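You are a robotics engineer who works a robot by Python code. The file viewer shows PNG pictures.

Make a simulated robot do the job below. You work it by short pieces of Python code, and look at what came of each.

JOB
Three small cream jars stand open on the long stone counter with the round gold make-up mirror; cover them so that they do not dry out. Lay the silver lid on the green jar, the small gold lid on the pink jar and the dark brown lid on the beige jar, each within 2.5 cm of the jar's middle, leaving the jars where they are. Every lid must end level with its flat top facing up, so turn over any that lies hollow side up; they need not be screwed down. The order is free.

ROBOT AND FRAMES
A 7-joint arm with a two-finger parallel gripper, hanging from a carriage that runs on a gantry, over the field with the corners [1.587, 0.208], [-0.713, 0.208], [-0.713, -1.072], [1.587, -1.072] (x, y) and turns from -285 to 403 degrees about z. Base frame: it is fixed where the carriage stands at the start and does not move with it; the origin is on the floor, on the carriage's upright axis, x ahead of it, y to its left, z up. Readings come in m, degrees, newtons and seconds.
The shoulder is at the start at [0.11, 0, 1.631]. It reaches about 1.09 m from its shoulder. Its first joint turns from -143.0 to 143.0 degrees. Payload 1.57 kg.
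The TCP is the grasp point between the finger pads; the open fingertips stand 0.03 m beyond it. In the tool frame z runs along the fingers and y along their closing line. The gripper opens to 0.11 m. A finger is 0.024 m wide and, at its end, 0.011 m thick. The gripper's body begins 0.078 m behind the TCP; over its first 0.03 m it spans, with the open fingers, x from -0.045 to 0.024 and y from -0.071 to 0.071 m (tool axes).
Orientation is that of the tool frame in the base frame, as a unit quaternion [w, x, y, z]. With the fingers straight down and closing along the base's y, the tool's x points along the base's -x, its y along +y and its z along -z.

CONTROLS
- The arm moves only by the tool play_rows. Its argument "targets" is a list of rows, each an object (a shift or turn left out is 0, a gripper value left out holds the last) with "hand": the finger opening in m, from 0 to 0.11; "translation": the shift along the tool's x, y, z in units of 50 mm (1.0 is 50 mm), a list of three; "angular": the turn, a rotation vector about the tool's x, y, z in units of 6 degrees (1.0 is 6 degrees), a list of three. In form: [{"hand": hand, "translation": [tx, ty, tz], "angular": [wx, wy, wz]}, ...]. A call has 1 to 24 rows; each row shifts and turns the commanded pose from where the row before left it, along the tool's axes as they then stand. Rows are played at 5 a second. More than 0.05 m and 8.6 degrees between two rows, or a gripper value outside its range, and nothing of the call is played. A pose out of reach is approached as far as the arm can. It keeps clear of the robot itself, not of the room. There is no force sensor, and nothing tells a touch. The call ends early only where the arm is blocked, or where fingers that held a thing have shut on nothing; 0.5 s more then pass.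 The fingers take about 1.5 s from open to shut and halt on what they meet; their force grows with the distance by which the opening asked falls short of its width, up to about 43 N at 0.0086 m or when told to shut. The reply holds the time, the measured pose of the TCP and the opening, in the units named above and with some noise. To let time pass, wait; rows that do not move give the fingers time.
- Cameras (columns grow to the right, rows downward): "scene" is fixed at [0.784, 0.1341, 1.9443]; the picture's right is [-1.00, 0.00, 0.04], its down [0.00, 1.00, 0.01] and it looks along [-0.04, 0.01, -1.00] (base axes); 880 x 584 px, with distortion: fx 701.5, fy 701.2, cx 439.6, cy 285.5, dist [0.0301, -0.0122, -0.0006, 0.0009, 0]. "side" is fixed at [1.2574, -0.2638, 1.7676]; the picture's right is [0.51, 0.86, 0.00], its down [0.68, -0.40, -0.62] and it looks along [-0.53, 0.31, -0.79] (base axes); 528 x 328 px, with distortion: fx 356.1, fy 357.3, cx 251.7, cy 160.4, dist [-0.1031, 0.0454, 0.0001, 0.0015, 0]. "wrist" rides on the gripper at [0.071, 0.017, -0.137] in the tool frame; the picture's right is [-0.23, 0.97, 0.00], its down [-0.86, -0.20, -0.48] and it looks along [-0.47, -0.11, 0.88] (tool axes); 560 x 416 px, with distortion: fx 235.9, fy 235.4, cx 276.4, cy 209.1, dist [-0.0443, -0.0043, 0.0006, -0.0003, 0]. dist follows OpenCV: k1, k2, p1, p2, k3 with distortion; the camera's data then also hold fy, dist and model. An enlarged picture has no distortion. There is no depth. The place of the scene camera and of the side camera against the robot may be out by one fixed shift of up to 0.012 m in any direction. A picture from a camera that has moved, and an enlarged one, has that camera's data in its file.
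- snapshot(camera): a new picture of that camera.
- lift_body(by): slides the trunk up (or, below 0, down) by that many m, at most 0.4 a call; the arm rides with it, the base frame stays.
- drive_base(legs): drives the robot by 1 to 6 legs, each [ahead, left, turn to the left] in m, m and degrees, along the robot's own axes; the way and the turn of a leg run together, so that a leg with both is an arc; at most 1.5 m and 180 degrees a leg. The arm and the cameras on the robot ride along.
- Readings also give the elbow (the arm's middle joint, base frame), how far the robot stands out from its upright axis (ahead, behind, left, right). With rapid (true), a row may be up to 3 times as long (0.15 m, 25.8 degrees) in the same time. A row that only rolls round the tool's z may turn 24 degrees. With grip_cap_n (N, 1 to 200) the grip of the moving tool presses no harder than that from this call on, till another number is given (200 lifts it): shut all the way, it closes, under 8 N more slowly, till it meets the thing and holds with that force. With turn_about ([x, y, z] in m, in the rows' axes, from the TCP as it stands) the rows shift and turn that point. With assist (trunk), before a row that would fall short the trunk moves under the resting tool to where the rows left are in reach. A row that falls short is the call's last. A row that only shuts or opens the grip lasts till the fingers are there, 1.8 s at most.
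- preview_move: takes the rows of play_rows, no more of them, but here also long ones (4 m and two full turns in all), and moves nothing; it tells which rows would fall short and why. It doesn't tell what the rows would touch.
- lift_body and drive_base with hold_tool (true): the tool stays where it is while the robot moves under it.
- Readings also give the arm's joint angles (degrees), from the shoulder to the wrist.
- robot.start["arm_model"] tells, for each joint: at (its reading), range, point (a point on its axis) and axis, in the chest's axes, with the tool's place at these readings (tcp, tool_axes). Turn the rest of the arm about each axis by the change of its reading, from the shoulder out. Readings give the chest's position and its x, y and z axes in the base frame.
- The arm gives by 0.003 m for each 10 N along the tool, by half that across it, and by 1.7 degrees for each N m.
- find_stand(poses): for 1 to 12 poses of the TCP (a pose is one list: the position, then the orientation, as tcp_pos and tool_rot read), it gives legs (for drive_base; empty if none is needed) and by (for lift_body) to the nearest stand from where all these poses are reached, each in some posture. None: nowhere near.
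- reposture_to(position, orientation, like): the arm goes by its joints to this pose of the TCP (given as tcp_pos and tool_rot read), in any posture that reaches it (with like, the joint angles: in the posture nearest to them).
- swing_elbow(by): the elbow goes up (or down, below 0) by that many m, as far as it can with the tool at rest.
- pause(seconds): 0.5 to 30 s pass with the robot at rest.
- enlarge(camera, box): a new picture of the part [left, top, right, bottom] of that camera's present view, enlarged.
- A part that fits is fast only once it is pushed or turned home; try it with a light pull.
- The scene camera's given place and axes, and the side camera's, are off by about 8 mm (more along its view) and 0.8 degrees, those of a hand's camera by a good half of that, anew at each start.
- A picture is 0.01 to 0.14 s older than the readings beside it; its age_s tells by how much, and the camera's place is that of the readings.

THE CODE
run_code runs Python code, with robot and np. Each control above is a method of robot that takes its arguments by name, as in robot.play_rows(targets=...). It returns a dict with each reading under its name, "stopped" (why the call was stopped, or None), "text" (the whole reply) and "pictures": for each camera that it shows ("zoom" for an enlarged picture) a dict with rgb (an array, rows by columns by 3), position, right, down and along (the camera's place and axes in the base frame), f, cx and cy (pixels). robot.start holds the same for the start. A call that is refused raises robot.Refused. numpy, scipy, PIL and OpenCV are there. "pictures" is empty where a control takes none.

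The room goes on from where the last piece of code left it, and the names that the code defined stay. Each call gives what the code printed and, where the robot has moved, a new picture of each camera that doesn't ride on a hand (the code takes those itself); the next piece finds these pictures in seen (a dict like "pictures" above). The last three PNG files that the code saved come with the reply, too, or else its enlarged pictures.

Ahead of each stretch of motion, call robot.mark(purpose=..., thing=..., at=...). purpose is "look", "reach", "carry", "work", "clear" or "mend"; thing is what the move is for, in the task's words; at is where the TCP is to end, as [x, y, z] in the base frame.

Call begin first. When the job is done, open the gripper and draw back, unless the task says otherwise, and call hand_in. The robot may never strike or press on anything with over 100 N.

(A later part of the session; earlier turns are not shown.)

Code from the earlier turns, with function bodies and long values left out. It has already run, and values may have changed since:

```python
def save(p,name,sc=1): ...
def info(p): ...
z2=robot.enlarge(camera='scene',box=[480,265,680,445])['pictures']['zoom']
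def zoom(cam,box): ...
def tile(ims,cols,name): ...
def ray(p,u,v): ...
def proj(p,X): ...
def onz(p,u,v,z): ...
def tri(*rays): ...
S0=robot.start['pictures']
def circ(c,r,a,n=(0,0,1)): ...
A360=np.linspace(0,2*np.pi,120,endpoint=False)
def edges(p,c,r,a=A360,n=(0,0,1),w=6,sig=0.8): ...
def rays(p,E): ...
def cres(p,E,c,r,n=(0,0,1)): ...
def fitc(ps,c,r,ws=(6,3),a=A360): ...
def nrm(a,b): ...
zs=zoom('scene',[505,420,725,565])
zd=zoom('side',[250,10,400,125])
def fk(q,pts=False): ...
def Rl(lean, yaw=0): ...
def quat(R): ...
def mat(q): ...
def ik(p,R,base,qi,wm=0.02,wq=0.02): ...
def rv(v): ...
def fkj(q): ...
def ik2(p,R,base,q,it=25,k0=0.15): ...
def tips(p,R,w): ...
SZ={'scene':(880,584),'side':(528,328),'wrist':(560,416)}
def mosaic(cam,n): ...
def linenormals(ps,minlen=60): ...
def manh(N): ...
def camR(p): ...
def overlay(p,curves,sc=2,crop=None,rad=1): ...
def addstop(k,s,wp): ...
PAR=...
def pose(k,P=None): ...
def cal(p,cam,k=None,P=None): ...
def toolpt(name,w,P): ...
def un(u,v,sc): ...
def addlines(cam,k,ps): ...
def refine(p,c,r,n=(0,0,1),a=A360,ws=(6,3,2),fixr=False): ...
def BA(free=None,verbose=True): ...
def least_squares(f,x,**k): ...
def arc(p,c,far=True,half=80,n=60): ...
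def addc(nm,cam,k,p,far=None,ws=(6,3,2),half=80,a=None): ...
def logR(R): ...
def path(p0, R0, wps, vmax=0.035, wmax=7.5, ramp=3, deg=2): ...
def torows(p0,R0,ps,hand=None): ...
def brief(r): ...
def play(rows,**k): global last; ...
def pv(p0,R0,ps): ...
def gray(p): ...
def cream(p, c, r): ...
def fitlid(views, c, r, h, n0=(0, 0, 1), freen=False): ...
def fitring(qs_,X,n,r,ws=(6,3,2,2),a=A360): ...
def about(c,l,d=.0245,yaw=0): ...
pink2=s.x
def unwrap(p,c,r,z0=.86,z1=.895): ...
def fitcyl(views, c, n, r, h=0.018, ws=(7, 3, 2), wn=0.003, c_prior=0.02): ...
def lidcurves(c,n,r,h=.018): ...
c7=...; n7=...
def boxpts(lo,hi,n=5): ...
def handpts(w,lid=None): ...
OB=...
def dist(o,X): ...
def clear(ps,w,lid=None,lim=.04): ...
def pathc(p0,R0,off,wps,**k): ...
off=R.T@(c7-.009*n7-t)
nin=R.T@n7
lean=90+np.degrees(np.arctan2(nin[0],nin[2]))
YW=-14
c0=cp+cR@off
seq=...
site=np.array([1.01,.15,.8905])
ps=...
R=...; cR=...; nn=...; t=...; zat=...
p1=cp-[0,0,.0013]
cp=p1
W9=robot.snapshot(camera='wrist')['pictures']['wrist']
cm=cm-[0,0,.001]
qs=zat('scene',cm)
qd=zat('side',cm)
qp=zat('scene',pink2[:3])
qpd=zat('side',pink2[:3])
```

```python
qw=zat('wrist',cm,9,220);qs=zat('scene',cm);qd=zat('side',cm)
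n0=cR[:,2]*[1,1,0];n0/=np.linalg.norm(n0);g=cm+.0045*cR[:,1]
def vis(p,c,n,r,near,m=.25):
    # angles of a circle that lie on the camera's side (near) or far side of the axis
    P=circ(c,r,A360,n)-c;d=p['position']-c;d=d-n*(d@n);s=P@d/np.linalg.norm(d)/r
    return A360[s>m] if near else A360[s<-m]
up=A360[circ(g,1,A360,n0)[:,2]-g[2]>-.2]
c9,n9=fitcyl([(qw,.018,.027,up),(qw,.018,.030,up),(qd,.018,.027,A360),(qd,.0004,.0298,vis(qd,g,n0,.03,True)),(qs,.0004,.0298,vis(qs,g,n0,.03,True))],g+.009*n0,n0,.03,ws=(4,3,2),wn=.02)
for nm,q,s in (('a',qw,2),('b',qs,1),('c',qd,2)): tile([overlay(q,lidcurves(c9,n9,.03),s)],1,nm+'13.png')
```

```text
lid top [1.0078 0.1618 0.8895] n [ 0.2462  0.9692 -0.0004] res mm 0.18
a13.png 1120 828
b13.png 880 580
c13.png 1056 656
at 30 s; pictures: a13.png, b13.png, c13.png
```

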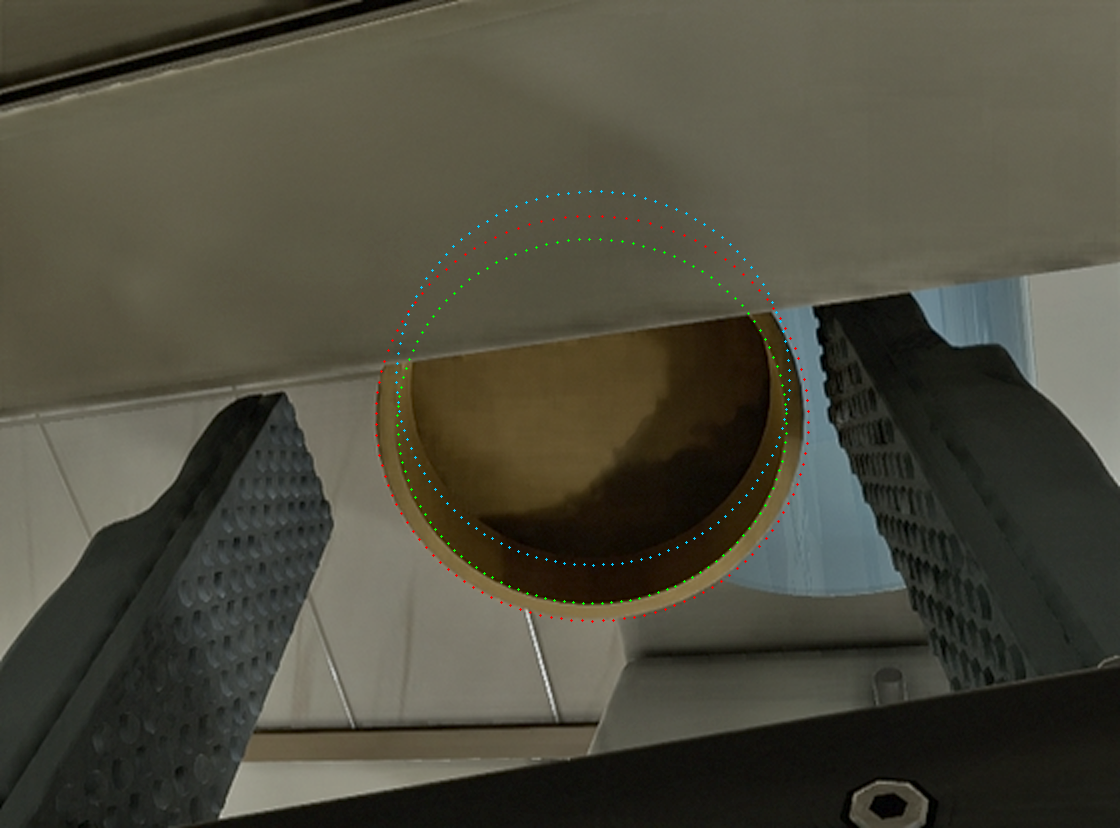

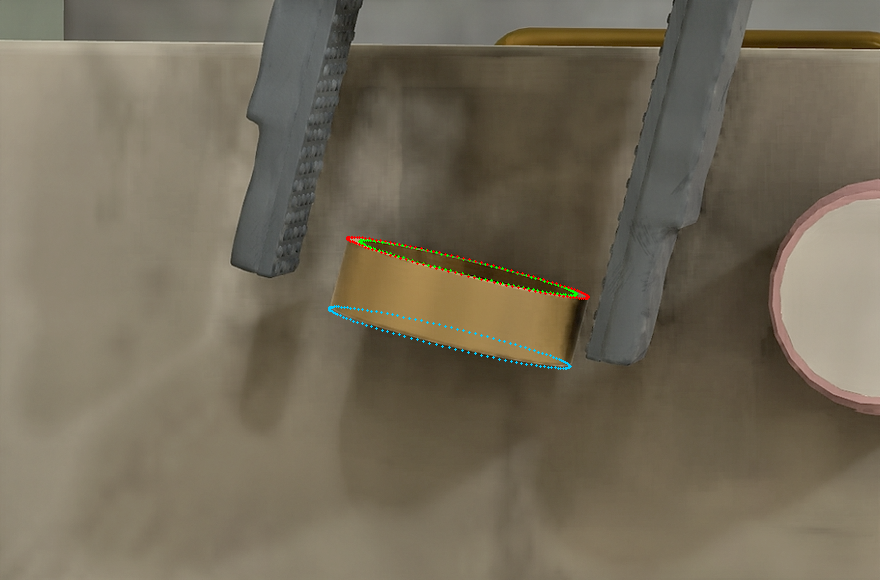

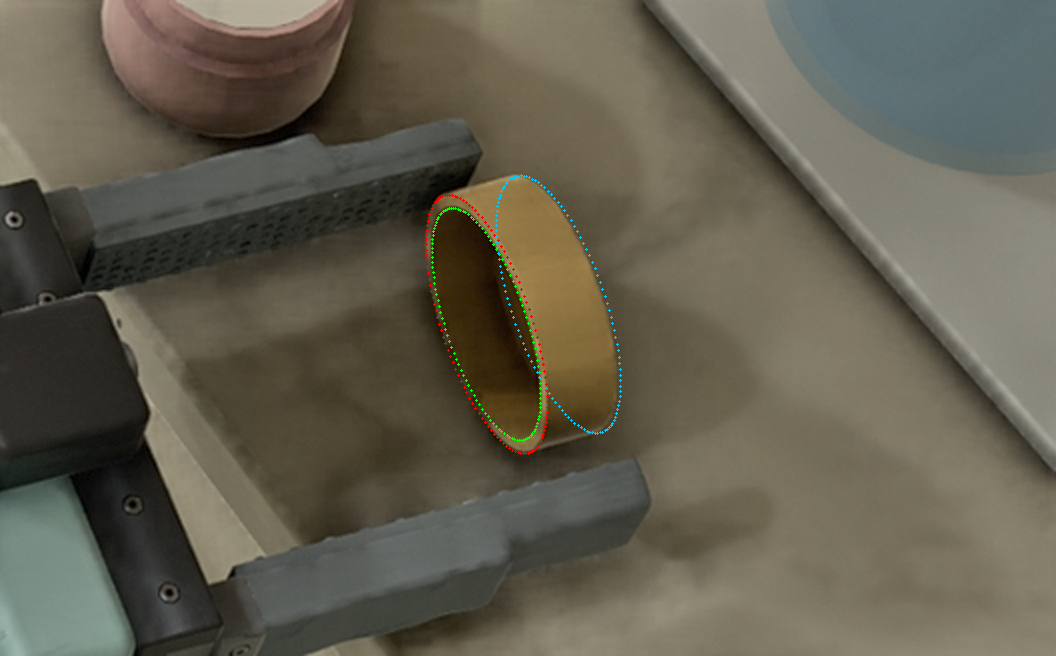

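```python
piv=np.array([0,0,.019]);gp=c9-.005*n9;R2=Rl(0,YW)
c0=cp+cR@piv;lat=((gp-c0)@cR[:,1])*cR[:,1]
ps=pathc(cp,cR,piv,[(c0+lat+.002*n9,Rl(78,YW)),(gp,Rl(40,YW)),(gp,R2)],wmax=7.5)
clear(ps,.084)
t=pv(cp,cR,ps);print(t)
if t=='every row is in reach':
    robot.mark(purpose='reach',thing='small gold lid',at=ps[-1][0].tolist())
    play(torows(cp,cR,ps,hand={0:.084}));cp,cR=ps[-1];print(cp)
    W10=robot.snapshot(camera='wrist')['pictures']['wrist'];addstop(10,last,W10)
    qw=zat('wrist',c9,10,180);qd=zat('side',c9)
    for nm,q,s in (('a',qw,2),('c',qd,2)): tile([overlay(q,lidcurves(c9,n9,.03),s)],1,nm+'14.png')
```

```text
15 rows; finger-pink 13@6, finger-counter 14@6, body-counter 27@0
every row is in reach
{'t': 33.3, 'tcp_pos': [1.0071, 0.1579, 0.9087], 'grip_width': 0.0836, 'joint angles': [10.3, 7.4, 7.9, 21.9, 15.7, -36.7, 4.0], 'elbow': [0.969, -0.0581, 1.1702], 'chest position': [0.866, -0.4208, 1.5456], 'stopped': None}
["joints allow a turn about the tool's z of: [190.0, -180.0]"]
[1.0066 0.157  0.9085]
stop 10 tcp [1.0071, 0.1579, 0.9087] via cam [1.0066 0.158  0.909 ] [0.0584 0.1208 0.0114]
a14.png 1120 828
c14.png 1056 656
at 33 s; pictures: scene, side, a14.png, c14.png
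```

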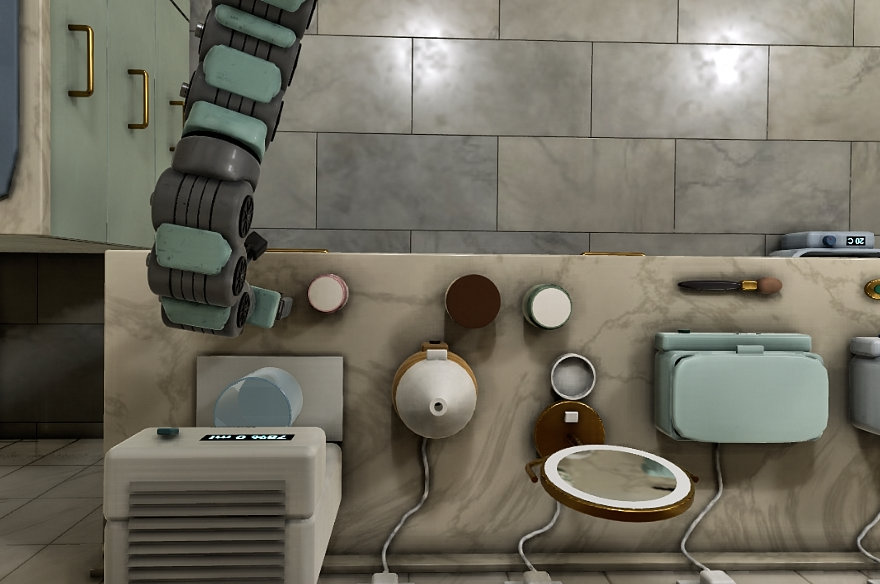

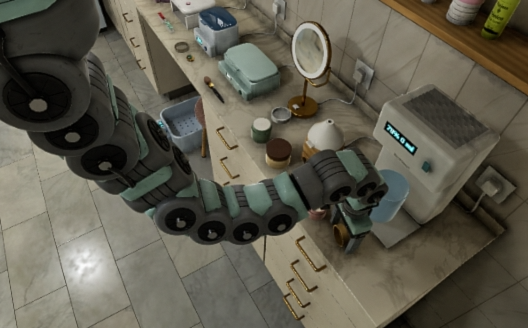

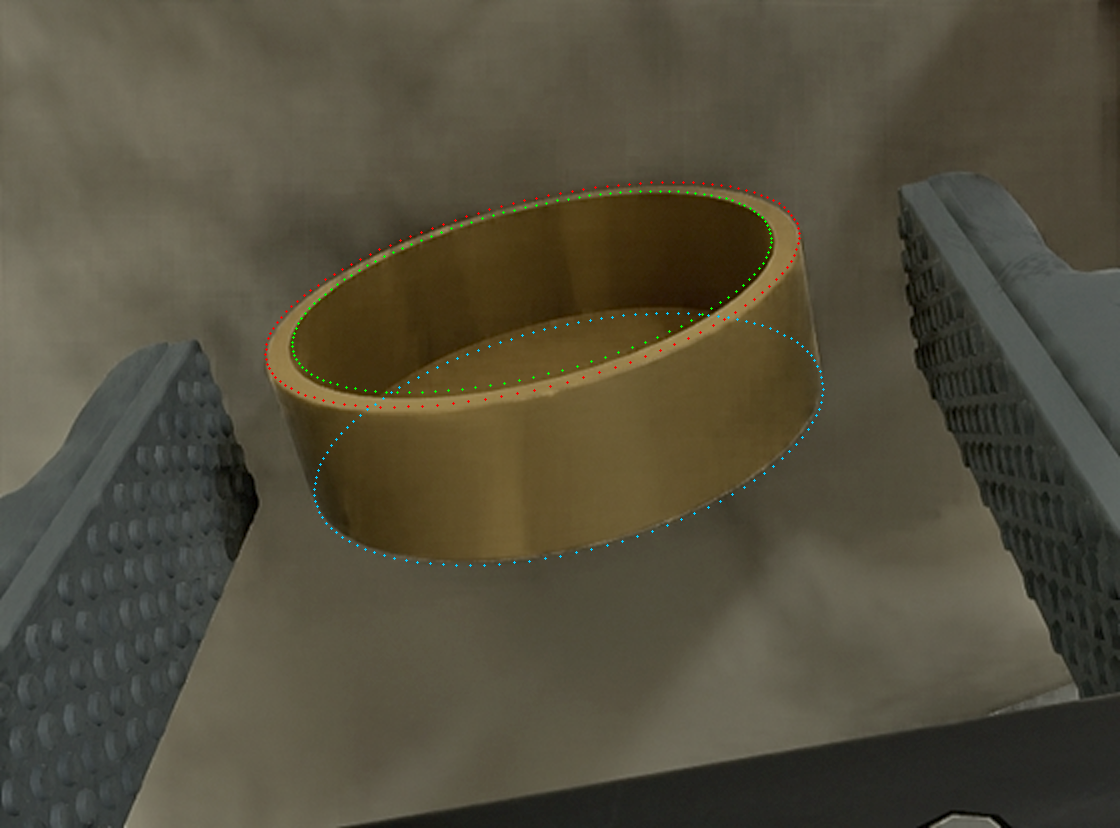

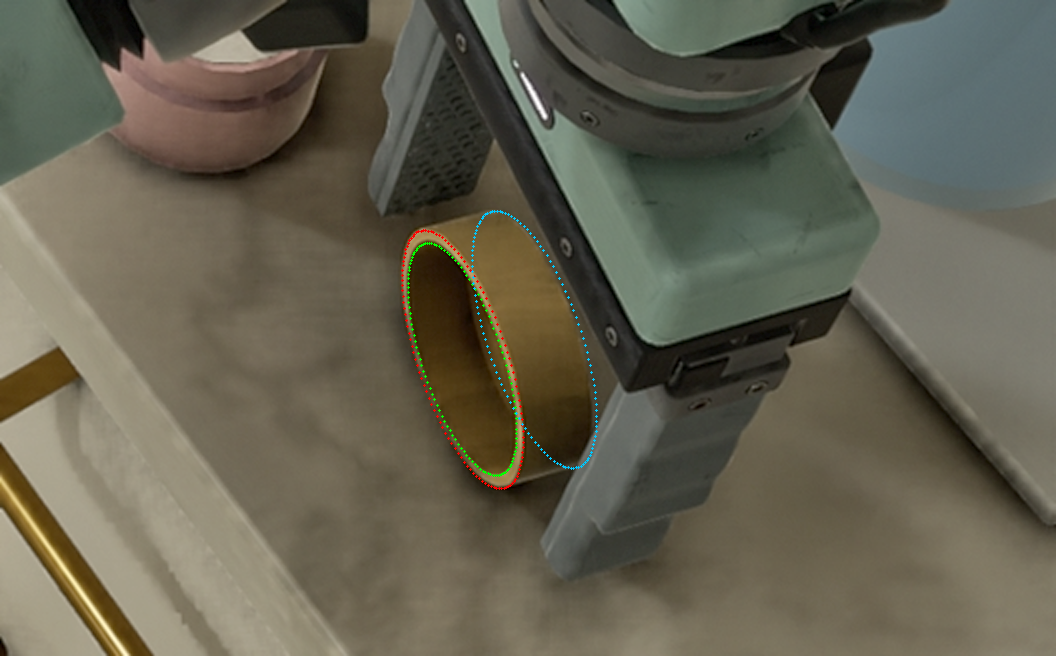

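```python
play([{'hand':0.}],grip_cap_n=15)
W11=robot.snapshot(camera='wrist')['pictures']['wrist'];addstop(11,last,W11)
qw=zat('wrist',c9,11,140);qd=zat('side',c9)
c11,n11=fitcyl([(qw,.018,.027,A360),(qw,.018,.030,A360),(qd,.018,.027,A360),(qw,.0004,.0298,vis(qw,c9,n9,.03,True))],c9,n9,.03,ws=(4,3,2))
tile([overlay(qw,lidcurves(c11,n11,.03),2)],1,'a15.png')
t,R=pose(11);off=R.T@(c11-.009*n11-t);nin=R.T@n11;print('in hand',off,nin)
qp=zat('scene',pink2[:3]);Ep=cream(qp,pink2[:3],.0245)
def level(R,nin):
    n=R@nin;a=np.cross(n,[0,0,1.]);return rv(a/np.linalg.norm(a)*np.arcsin(np.linalg.norm(a)))@R
Rp=level(Rl(90,-6),nin);print(np.degrees(logR(Rp@Rl(90,-6).T)))
J=np.array([.8996,.1506,.9066]);hov=J+[0,0,.009+.008];c0=cp+cR@off
ps=pathc(cp,cR,off,[(c0+[0,0,.045],Rl(8,YW)),([.985,.152,.97],Rl(42,-12)),(hov+[.005,0,.035],Rl(82,-7)),(hov,Rp)],vmax=.026,wmax=7.5,ramp=3)
clear(ps,.06,(off,nin,.03));print(pv(cp,cR,ps))
```

```text
{'t': 35.7, 'tcp_pos': [1.0043, 0.1592, 0.9078], 'grip_width': 0.0584, 'joint angles': [10.2, 7.5, 7.8, 21.8, 15.6, -36.6, 4.0], 'elbow': [0.9685, -0.0569, 1.1682], 'chest position': [0.866, -0.4208, 1.5456], 'stopped': None}
["joints allow a turn about the tool's z of: [190.0, -180.0]"]
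stop 11 tcp [1.0043, 0.1592, 0.9078] via cam [1.0065 0.1588 0.908 ] [0.0702 0.0379 0.0429]
lid top [1.0079 0.1619 0.8888] n [ 0.2664  0.9638 -0.0071] res mm 0.14
a15.png 1120 828
in hand [ 0.0056 -0.0015  0.019 ] [-0.9995 -0.0294  0.0077]
[0.8996 0.1508 0.0246] 103
[ 0.2639 -1.7238 -0.    ]
16 rows; finger-pink 9@15, lid-pink 8@15, finger-counter 23@0, lid-counter 4@0
every row is in reach
at 36 s; pictures: scene, side, a15.png
```

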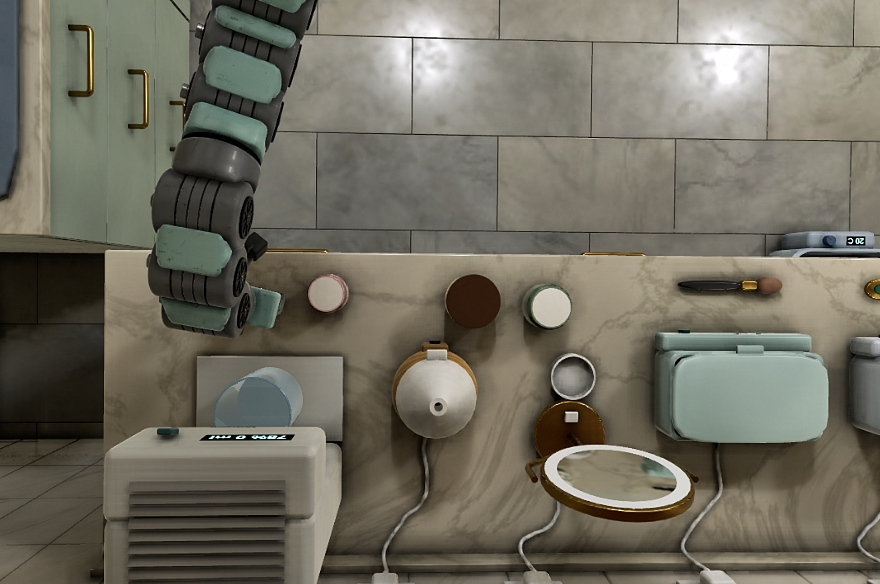

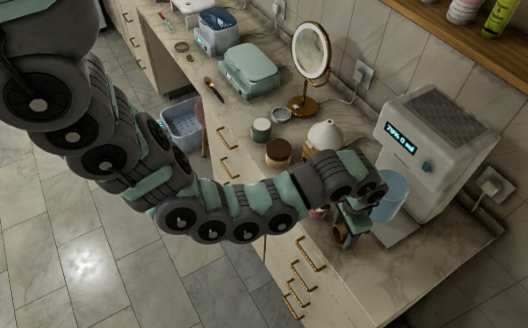

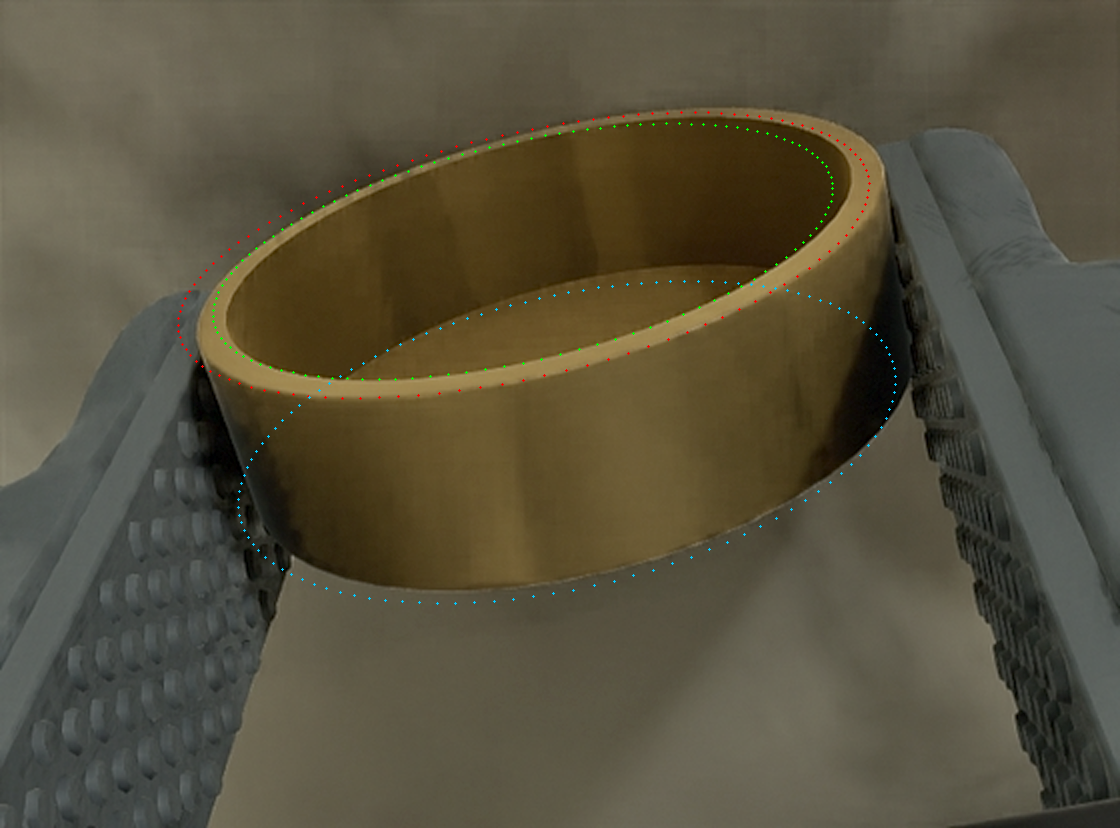

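```python
ci=t+R@[.0056-.009,0,.019];ni=-R[:,0]
c11,n11=fitcyl([(qw,.018,.027,A360),(qw,.018,.030,A360),(qw,.001,.0298,vis(qw,ci,ni,.03,True))],ci,ni,.03,ws=(4,3,2))
tile([overlay(qw,lidcurves(c11,n11,.03),2)],1,'a16.png')
off=R.T@(c11-.009*n11-t);nin=R.T@n11;print('in hand',off,nin)
Rp=level(Rl(90,-6),nin);c0=cp+cR@off
ps=pathc(cp,cR,off,[(c0+[0,0,.045],Rl(8,YW)),([.985,.152,.97],Rl(42,-12)),(hov+[.005,0,.035],Rl(82,-7)),(hov,Rp)],vmax=.026,wmax=7.5,ramp=3)
clear(ps,.06,(off,nin,.03));tt=pv(cp,cR,ps);print(tt)
if tt=='every row is in reach' and abs(nin[0])>.999:
    robot.mark(purpose='carry',thing='small gold lid',at=(ps[-1][0]-[0,0,.021]).tolist())
    play(torows(cp,cR,ps));cp,cR=ps[-1];print(cp)
    W12=robot.snapshot(camera='wrist')['pictures']['wrist'];addstop(12,last,W12)
```

```text
lid top [1.0061 0.1624 0.889 ] n [ 0.2405  0.9706 -0.0042] res mm 0.16
a16.png 1120 828
in hand [0.0055 0.0001 0.0188] [-1.     -0.0027  0.0049]
16 rows; finger-pink 10@15, lid-pink 8@15, finger-counter 22@0, lid-counter 4@0
every row is in reach
{'t': 39.4, 'tcp_pos': [0.8972, 0.132, 0.9294], 'grip_width': 0.0584, 'joint angles': [13.6, -5.1, -2.8, 16.6, -12.2, 13.1, 4.2], 'elbow': [0.8378, -0.3156, 1.0478], 'chest position': [0.866, -0.4207, 1.5457], 'stopped': None}
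["joints allow a turn about the tool's z of: [200.0, -200.0]"]
[0.8977 0.1318 0.929 ]
stop 12 tcp [0.8972, 0.132, 0.9294] via cam [0.8974 0.1314 0.9301] [ 0.1453 -0.038   0.0465]
at 39 s; pictures: scene, side, a16.png
```

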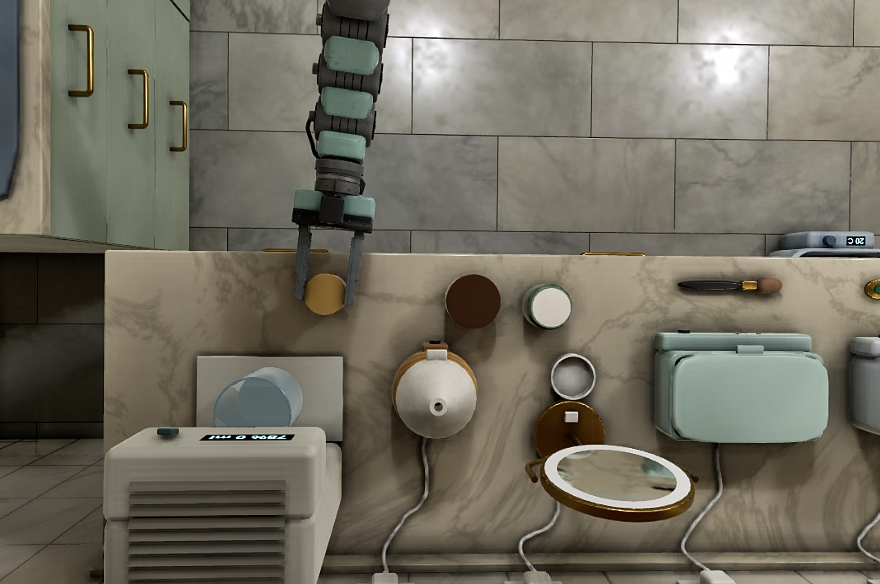

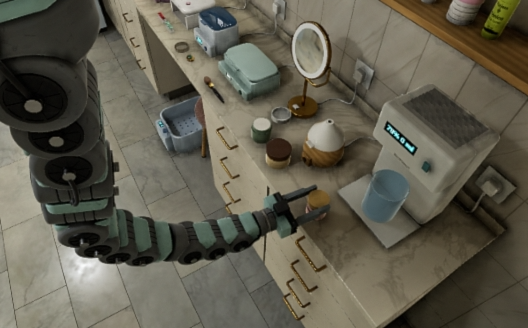

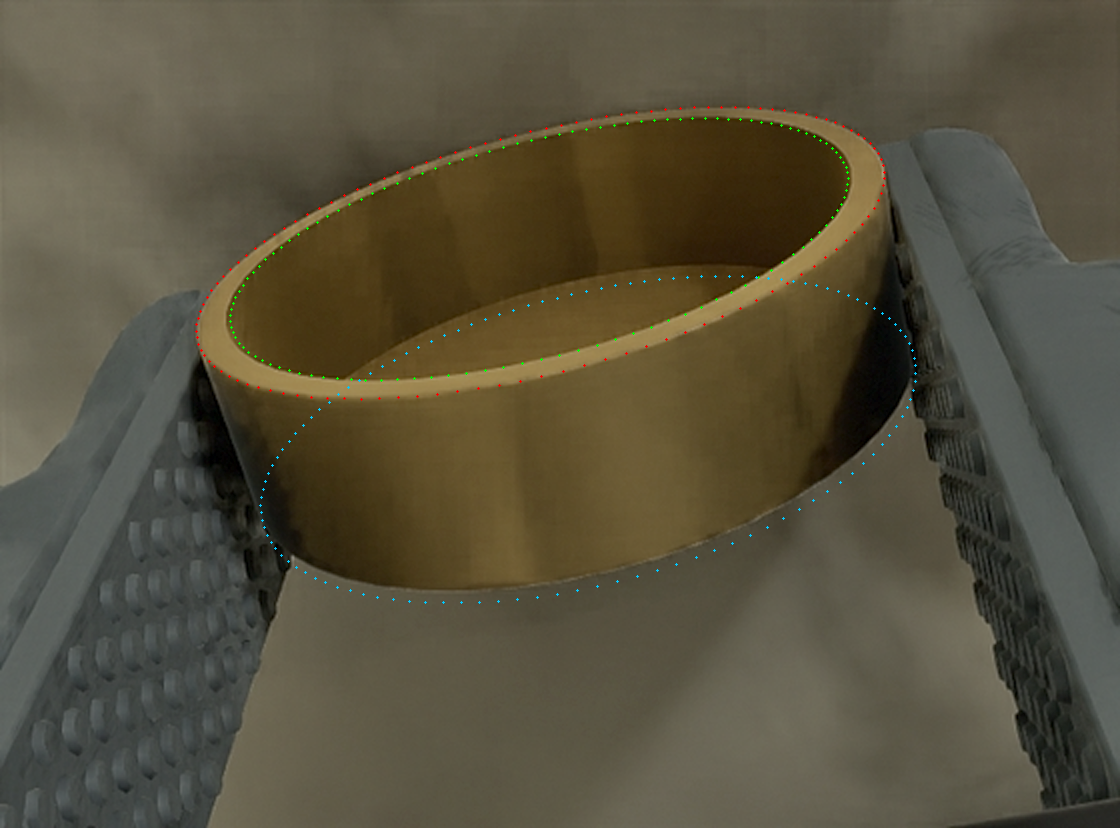

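```python
t,R=pose(12);nn=R@nin;ct=t+R@off+.009*nn;print(ct,nn)
qw=zat('wrist',ct-[0,0,.02],12,160);qs=zat('scene',ct);qd=zat('side',ct)
aa=np.radians(np.r_[np.linspace(20,150,40),np.linspace(200,330,40)])
cc,rr,E=refine(qs,ct-[0,0,.001],.0298,a=aa,ws=(5,3,2));print('scene lid',cc,rr,len(E),'jar',J)
jc=[circ(J,.0262,A360),circ(J-[0,0,.015],.0295,A360)]
tile([overlay(qw,lidcurves(ct,nn,.03)+jc,2)],1,'a17.png');tile([overlay(qs,[circ(cc,rr,A360)],1),overlay(qd,lidcurves(ct,nn,.03)+[circ([*J[:2],.86],.0295,A360)],2)],1,'b17.png')
qb=zat('side',PAR['beige'][:3]);qbs=zat('scene',PAR['beige'][:3]);cb0=np.array([.6823,.1598,.92]);Zu=np.array([0,0,1.])
cb,nb=fitcyl([(qb,.0005,.0397,vis(qb,cb0,Zu,.04,False)),(qb,.018,.0398,vis(qb,cb0,Zu,.04,True)),(qbs,.0005,.0397,vis(qbs,cb0,Zu,.04,False,-.2))],cb0,Zu,.04)
tile([overlay(qb,lidcurves(cb,nb,.0398)[1:],2)],1,'c17.png')
```

```text
[0.8993 0.1505 0.9333] [ 0.0014 -0.0009  1.    ]
scene lid [0.8985 0.1509 0.9323] 0.03001160333662012 62 jar [0.8996 0.1506 0.9066]
a17.png 1120 828
b17.png 1056 656
lid top [0.6823 0.1599 0.9206] n [ 0.0817 -0.0481  0.9955] res mm 0.12
c17.png 1056 656
at 39 s; pictures: a17.png, b17.png, c17.png
```

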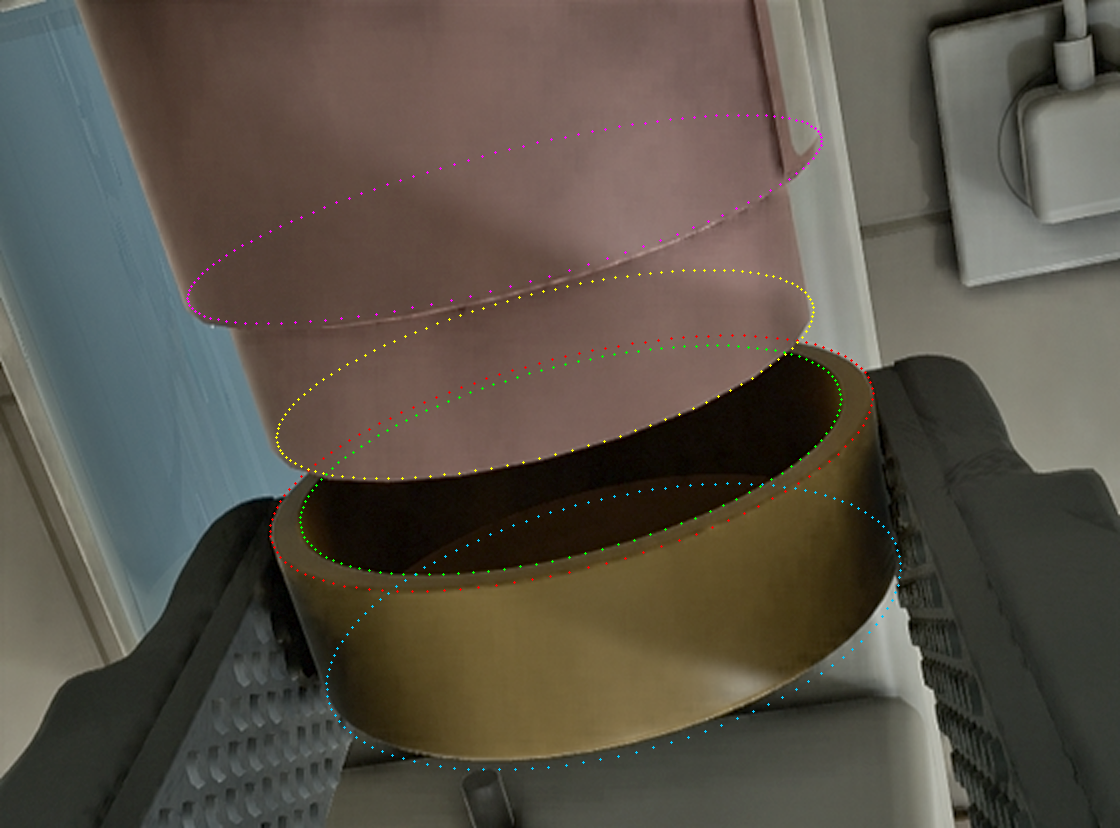

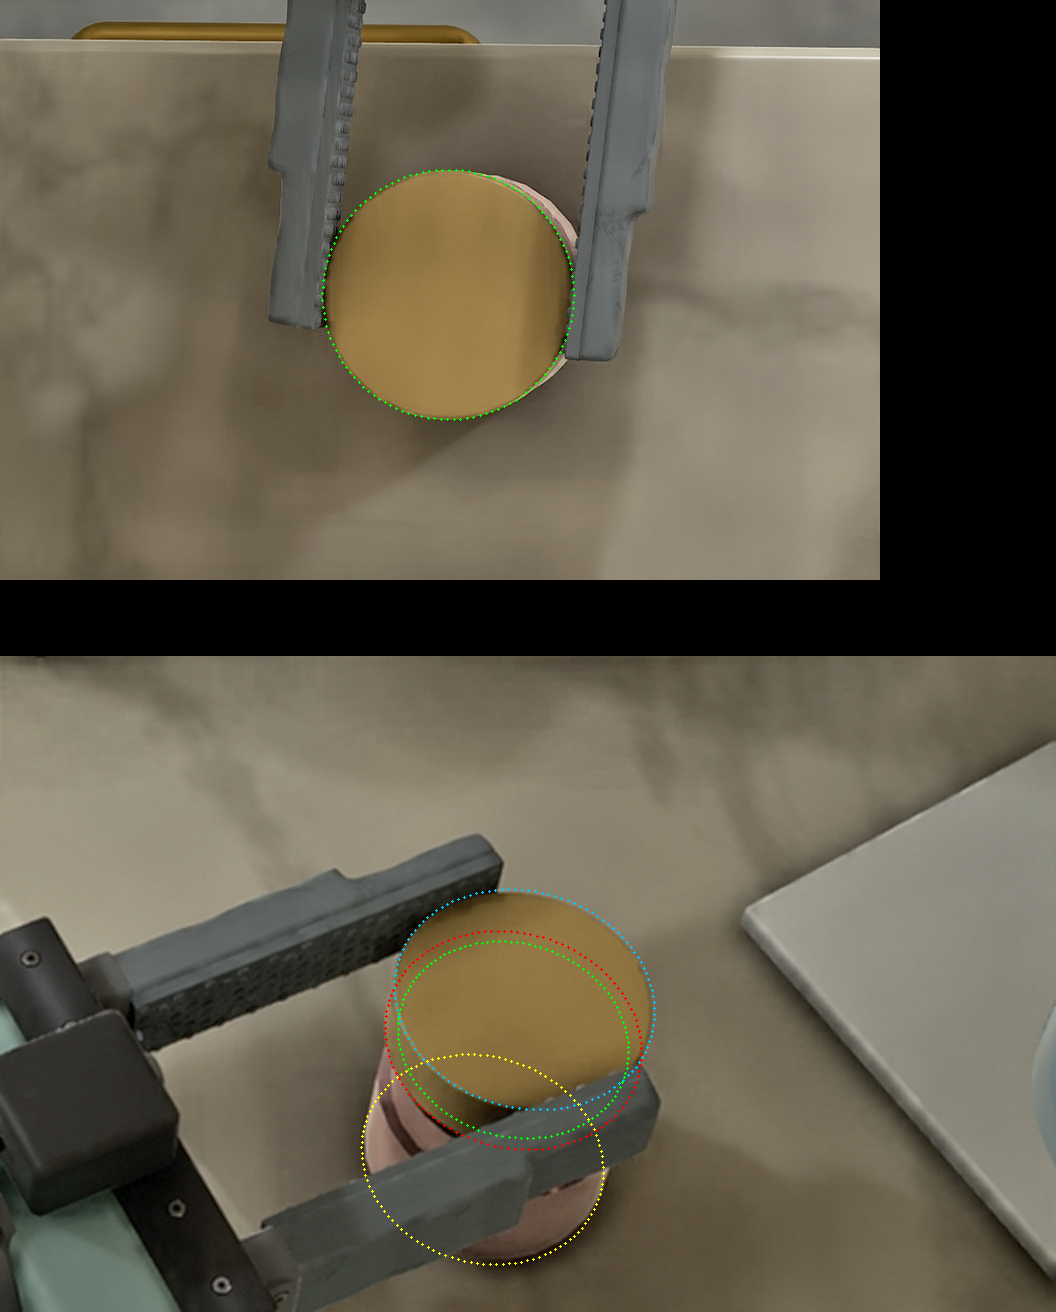

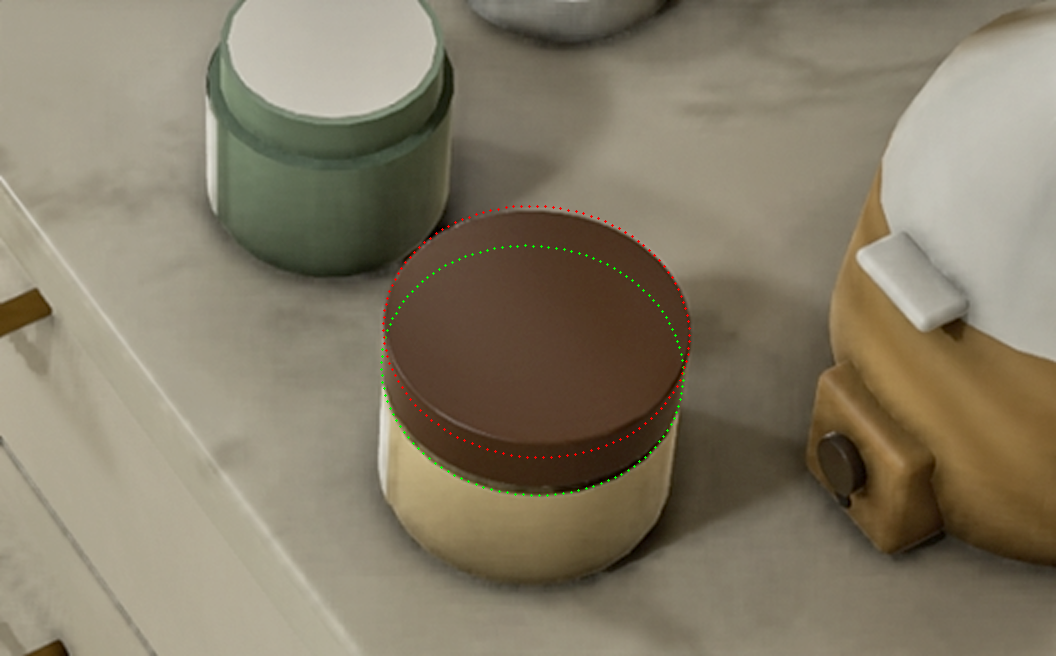

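```python
d=np.array([.0005,-.0001,-.0205])
ps=path(cp,cR,[(cp+[d[0],d[1],-.004],cR),(cp+d,cR)],vmax=.008,ramp=2)
play(torows(cp,cR,ps));cp=cp+d;print(cp)
W13=robot.snapshot(camera='wrist')['pictures']['wrist'];addstop(13,last,W13)
t,R=pose(13);nn=R@nin;ct=t+R@off+.009*nn;print(ct,nn)
qw=zat('wrist',ct-[0,0,.02],13,160)
tile([overlay(qw,lidcurves(ct,nn,.03)+jc,2)],1,'a18.png');save(W13,'b18.png',2)
```

```text
{'t': 40.6, 'tcp_pos': [0.8974, 0.1328, 0.9107], 'grip_width': 0.0584, 'joint angles': [14.6, -4.1, -2.6, 14.5, -11.9, 15.0, 3.3], 'elbow': [0.8398, -0.3032, 1.0439], 'chest position': [0.866, -0.4208, 1.5458], 'stopped': None}
["joints allow a turn about the tool's z of: [200.0, -200.0]"]
[0.8982 0.1317 0.9085]
stop 13 tcp [0.8974, 0.1328, 0.9107] via cam [0.8988 0.1327 0.9113] [-0.0276 -0.0508 -0.0028]
[0.9001 0.1515 0.9147] [-0.0002 -0.0048  1.    ]
a18.png 1120 828
at 41 s; pictures: scene, side, a18.png, b18.png
```

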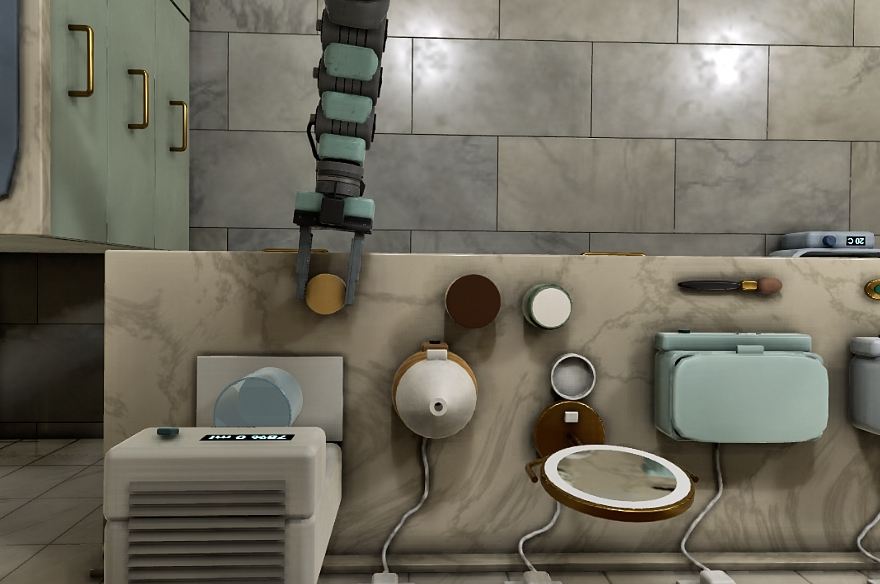

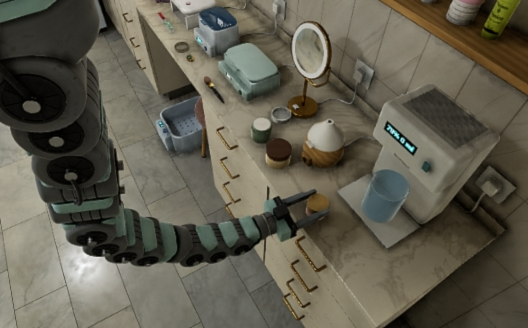

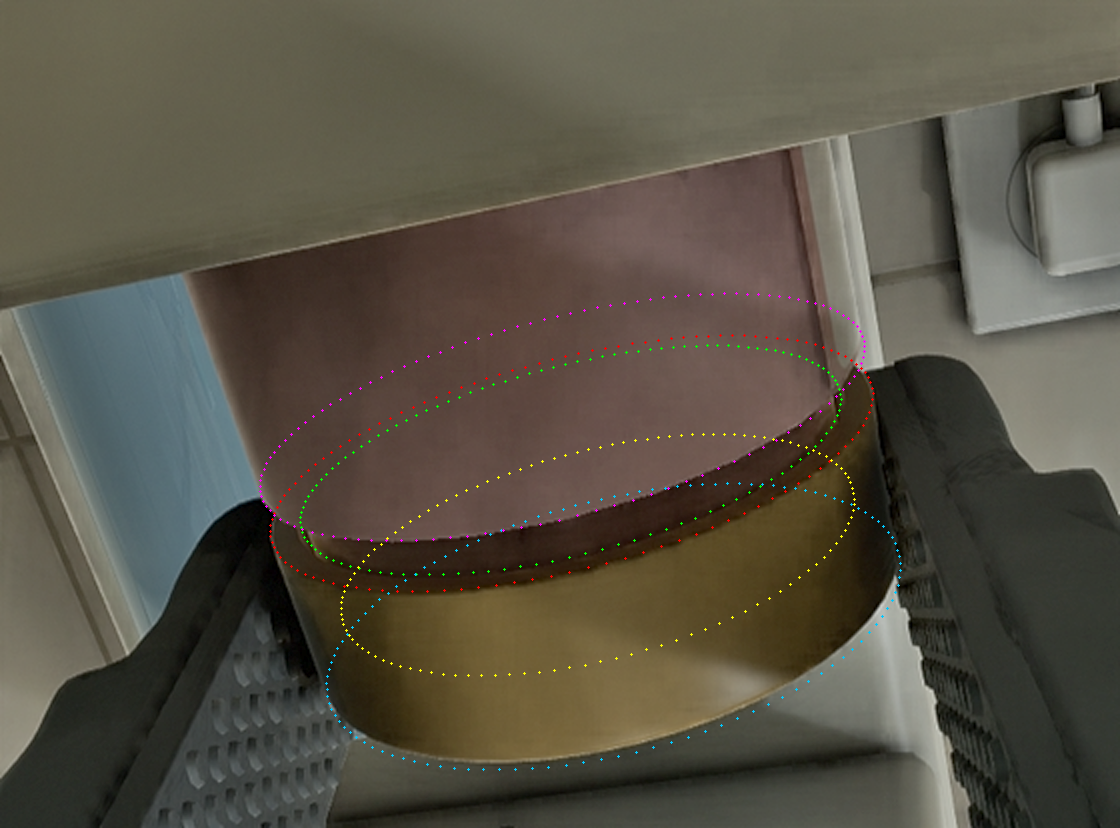

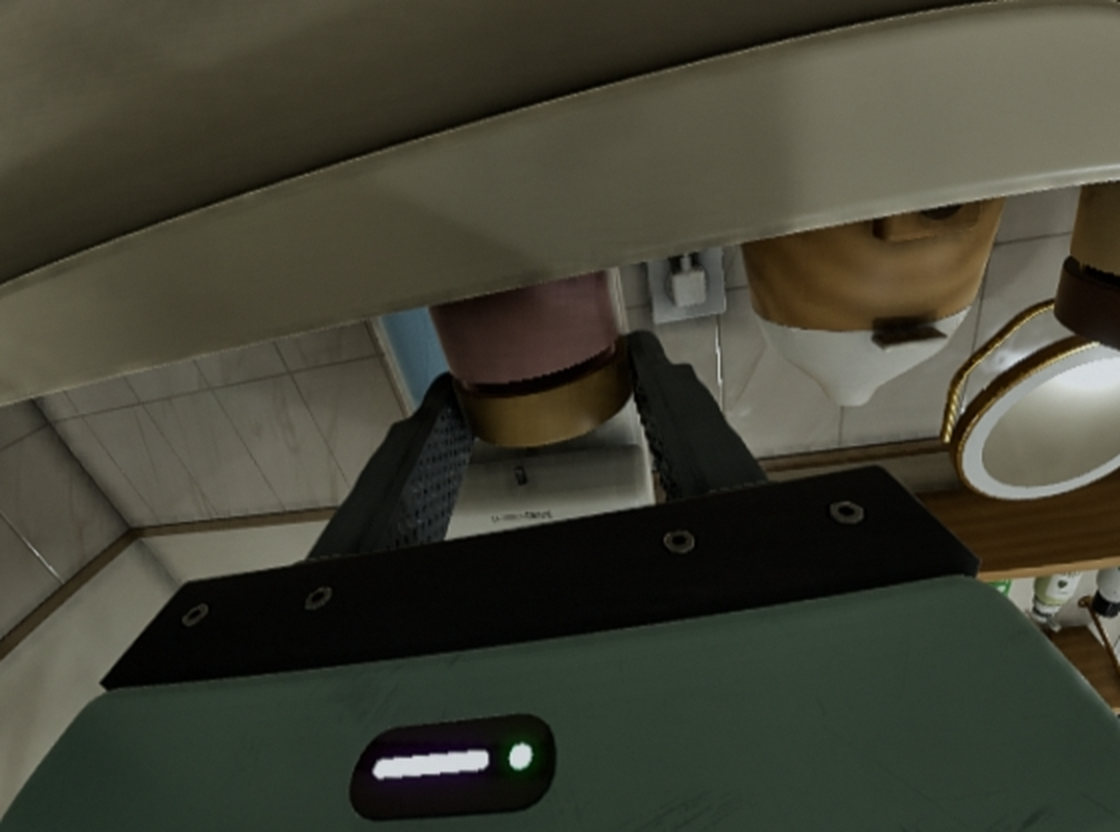

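```python
W13b=robot.snapshot(camera='wrist')['pictures']['wrist'];print(W13['position'],W13b['position'])
qw2=zat('wrist',ct-[0,0,.02],13,160);tile([overlay(qw2,jc,2)],1,'a19.png')
qs=zat('scene',PAR['silver'][:3]);print('silver',refine(qs,PAR['silver'][:3],.0316,ws=(3,2))[:2],PAR['silver'])
cream(zat('scene',PAR['green'][:3]),PAR['green'][:3],.0286);print(PAR['green'])
Xm,e=tri(ray(cal(zs,'scene'),448,222),ray(cal(zd,'side'),*un(433,241,2)));print(Xm,e)
Xm,nm_,rm=fitring([cal(zs,'scene'),cal(zd,'side')],Xm,np.array([0,-.99,.14])/np.hypot(.99,.14),.07,ws=(12,8,4,2))
C=circ(Xm,.09,A360,nm_);print('mirror',C.min(0),C.max(0),C[C[:,1].argmin()])
print('box',tri(ray(cal(z2,'scene'),773,212),ray(cal(zd,'side'),*un(47,476,2))),onz(cal(z2,'scene'),682,220,.9))
sv=PAR['silver'][:3]-[0,0,.009]
for yw in (20,28):
    s2=np.array([.46,.15,.8945])
    seq=[(cp+[0,-.03,.05],Rl(80,-6)),(np.array([.7,.12,1.0]),Rl(45,10)),about(sv+[0,-.02,.09],12,yaw=yw),about(sv,4,yaw=yw),about(sv+[-.01,-.02,.08],15,yaw=yw),about(s2+[0,0,.05],70,yaw=10),about(s2,94,yaw=10),about(s2,45,yaw=10),about(s2,0,.019,yaw=10),about(s2+[.02,0,.07],40,.019,yaw=10),about([.567,.168,.94],90,.019,yaw=15),about([.567,.168,.915],90,.019,yaw=15)]
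    print(pv(cp,cR,seq))
```

```text
[ 0.8673 -0.0011  0.8386] [ 0.8673 -0.0011  0.8386]
a19.png 1120 828
silver (array([0.5231, 0.277 , 0.8778]), np.float64(0.03174389537658265)) [0.5231 0.2769 0.8778 0.0317]
[0.5669 0.1679 0.0285] 120
[0.567  0.1679 0.9207 0.0286]
[0.5261 0.3628 1.1125] [0.0007, 0.0007]
ring [0.5269 0.36   1.1117] [-0.0005 -0.9849  0.1733] 0.0697053895959687 7.698830597203249e-05
mirror [0.4369 0.3444 1.023 ] [0.6169 0.3756 1.2003] [0.5269 0.3444 1.023 ]
box (array([0.3524, 0.2041, 0.8806]), [0.0004, 0.0004]) [0.404 0.207 0.9  ]
would fall short: row 4, 7, 8, 10, 11, 12 (row 4: the arm can't take that pose from this posture; short by 0.043 m and 4.0 degrees; another posture of the arm reaches the last pose; with assist the robot looks for a place from which the rows are in reach)
would fall short: row 4, 7, 8, 10, 11, 12 (row 4: the arm can't take that pose from this posture; short by 0.042 m and 4.0 degrees; another posture of the arm reaches the last pose; with assist the robot looks for a place from which the rows are in reach)
at 41 s; pictures: scene, side, a19.png
```

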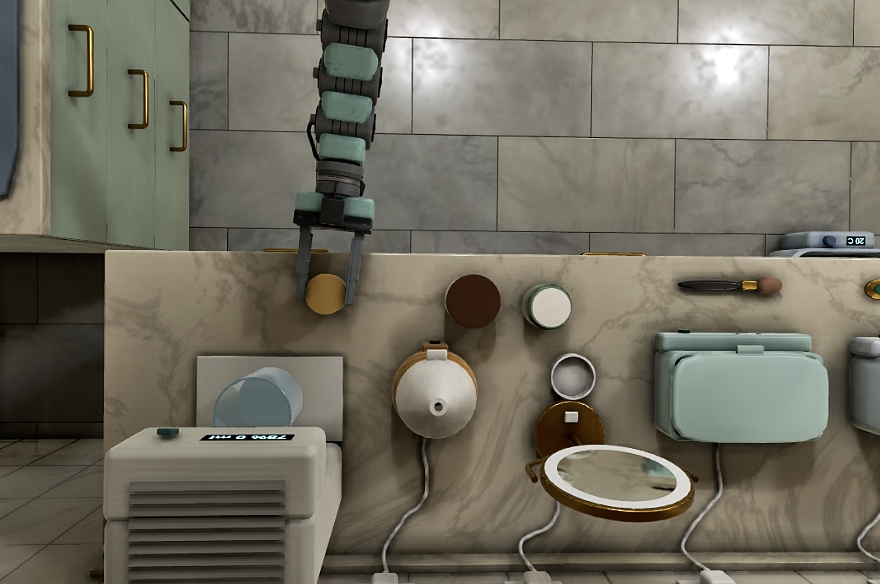

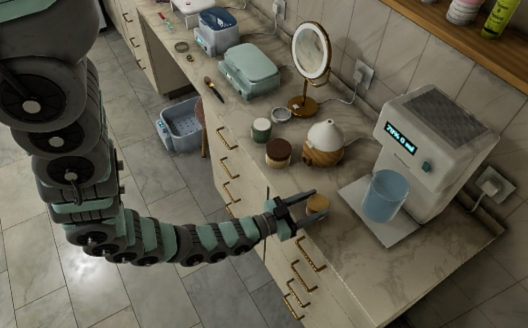

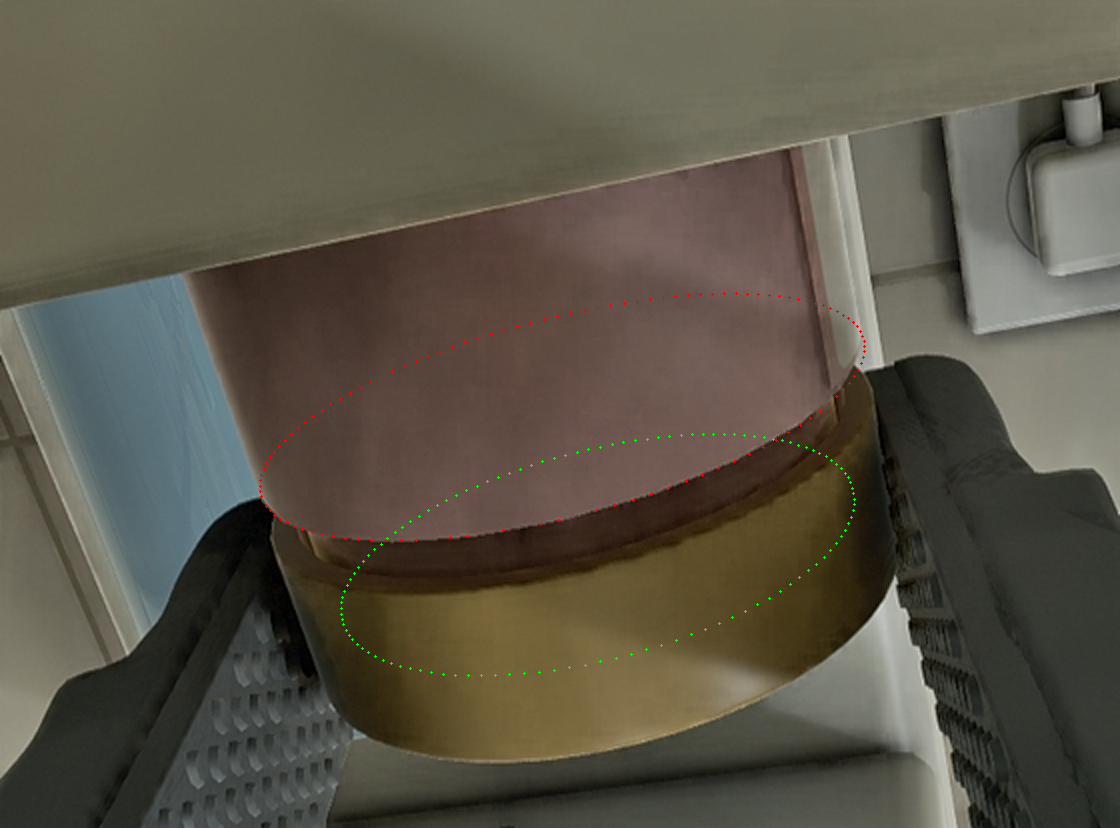

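```python
p1=cp-[0,0,.0018];play(torows(cp,cR,[(p1,cR)]));cp=p1
away=np.array([.89,.14,.985])
robot.mark(purpose='clear',thing='small gold lid',at=away.tolist())
play([{'hand':.086}]);assert last['grip_width']>.08
W14=robot.snapshot(camera='wrist')['pictures']['wrist'];addstop(14,last,W14)
qw14=zat('wrist',ct-[0,0,.02],14,160);tile([overlay(qw14,jc,2)],1,'a20.png')
OB['pink']=('c',.8996,.1506,.030,.911)
ps=path(cp,cR,[(cp+[0,0,.04],Rl(80,-6)),(away,Rl(45,-2))],vmax=.03,wmax=8)
clear(ps,.086)
sh=np.array([.375,0,0]);s2=np.array([.46,.15,.8945])
seq=[ps[-1]]+[(p+sh,R) for p,R in [about(sv+[0,-.02,.08],12),about(sv,5),about(sv+[-.01,-.02,.08],15),about(s2+[0,0,.05],70,yaw=3),about(s2,95,yaw=3),about(s2,45,yaw=3),about(s2,0,.019,yaw=3),about(s2+[.02,0,.07],40,.019,yaw=0),about([.567,.168,.94],90,.019,yaw=-8),about([.567,.168,.915],90,.019,yaw=-8)]]
tt=pv(cp,cR,ps);print(tt,pv(cp,cR,seq))
if tt=='every row is in reach':
    play(torows(cp,cR,ps));cp,cR=ps[-1]
    W15=robot.snapshot(camera='wrist')['pictures']['wrist'];addstop(15,last,W15);save(W15,'b20.png',2)
    qg15=zat('wrist',J,15,130)
```

```text
{'t': 41.1, 'tcp_pos': [0.8975, 0.133, 0.9106], 'grip_width': 0.0584, 'joint angles': [14.6, -4.0, -2.6, 14.3, -11.8, 15.1, 3.3], 'elbow': [0.8424, -0.3015, 1.0426], 'chest position': [0.8659, -0.4206, 1.5457], 'stopped': None}
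["joints allow a turn about the tool's z of: [190.0, -200.0]"]
{'t': 42.1, 'tcp_pos': [0.8976, 0.1334, 0.9072], 'grip_width': 0.0857, 'joint angles': [14.6, -4.0, -2.6, 14.2, -11.9, 15.1, 3.2], 'elbow': [0.8447, -0.3047, 1.0426], 'chest position': [0.866, -0.4208, 1.5456], 'stopped': None}
["joints allow a turn about the tool's z of: [190.0, -200.0]"]
stop 14 tcp [0.8976, 0.1334, 0.9072] via cam [0.8966 0.1321 0.9075] [-0.0068  0.0268  0.0612]
a20.png 1120 828
9 rows; finger-pink 12@0, finger-counter 39@0, body-counter 38@0
every row is in reach every row is in reach
{'t': 44.4, 'tcp_pos': [0.8884, 0.1411, 0.9859], 'grip_width': 0.0857, 'joint angles': [3.3, -6.0, 9.0, 33.5, 8.8, -23.3, 12.8], 'elbow': [0.9179, -0.2596, 1.1256], 'chest position': [0.866, -0.4208, 1.5453], 'stopped': None}
["joints allow a turn about the tool's z of: [230.0, -230.0]"]
stop 15 tcp [0.8884, 0.1411, 0.9859] via cam [0.8885 0.1395 0.9862] [-0.1258 -0.0636  0.0148]
at 44 s; pictures: scene, side, a20.png, b20.png
```

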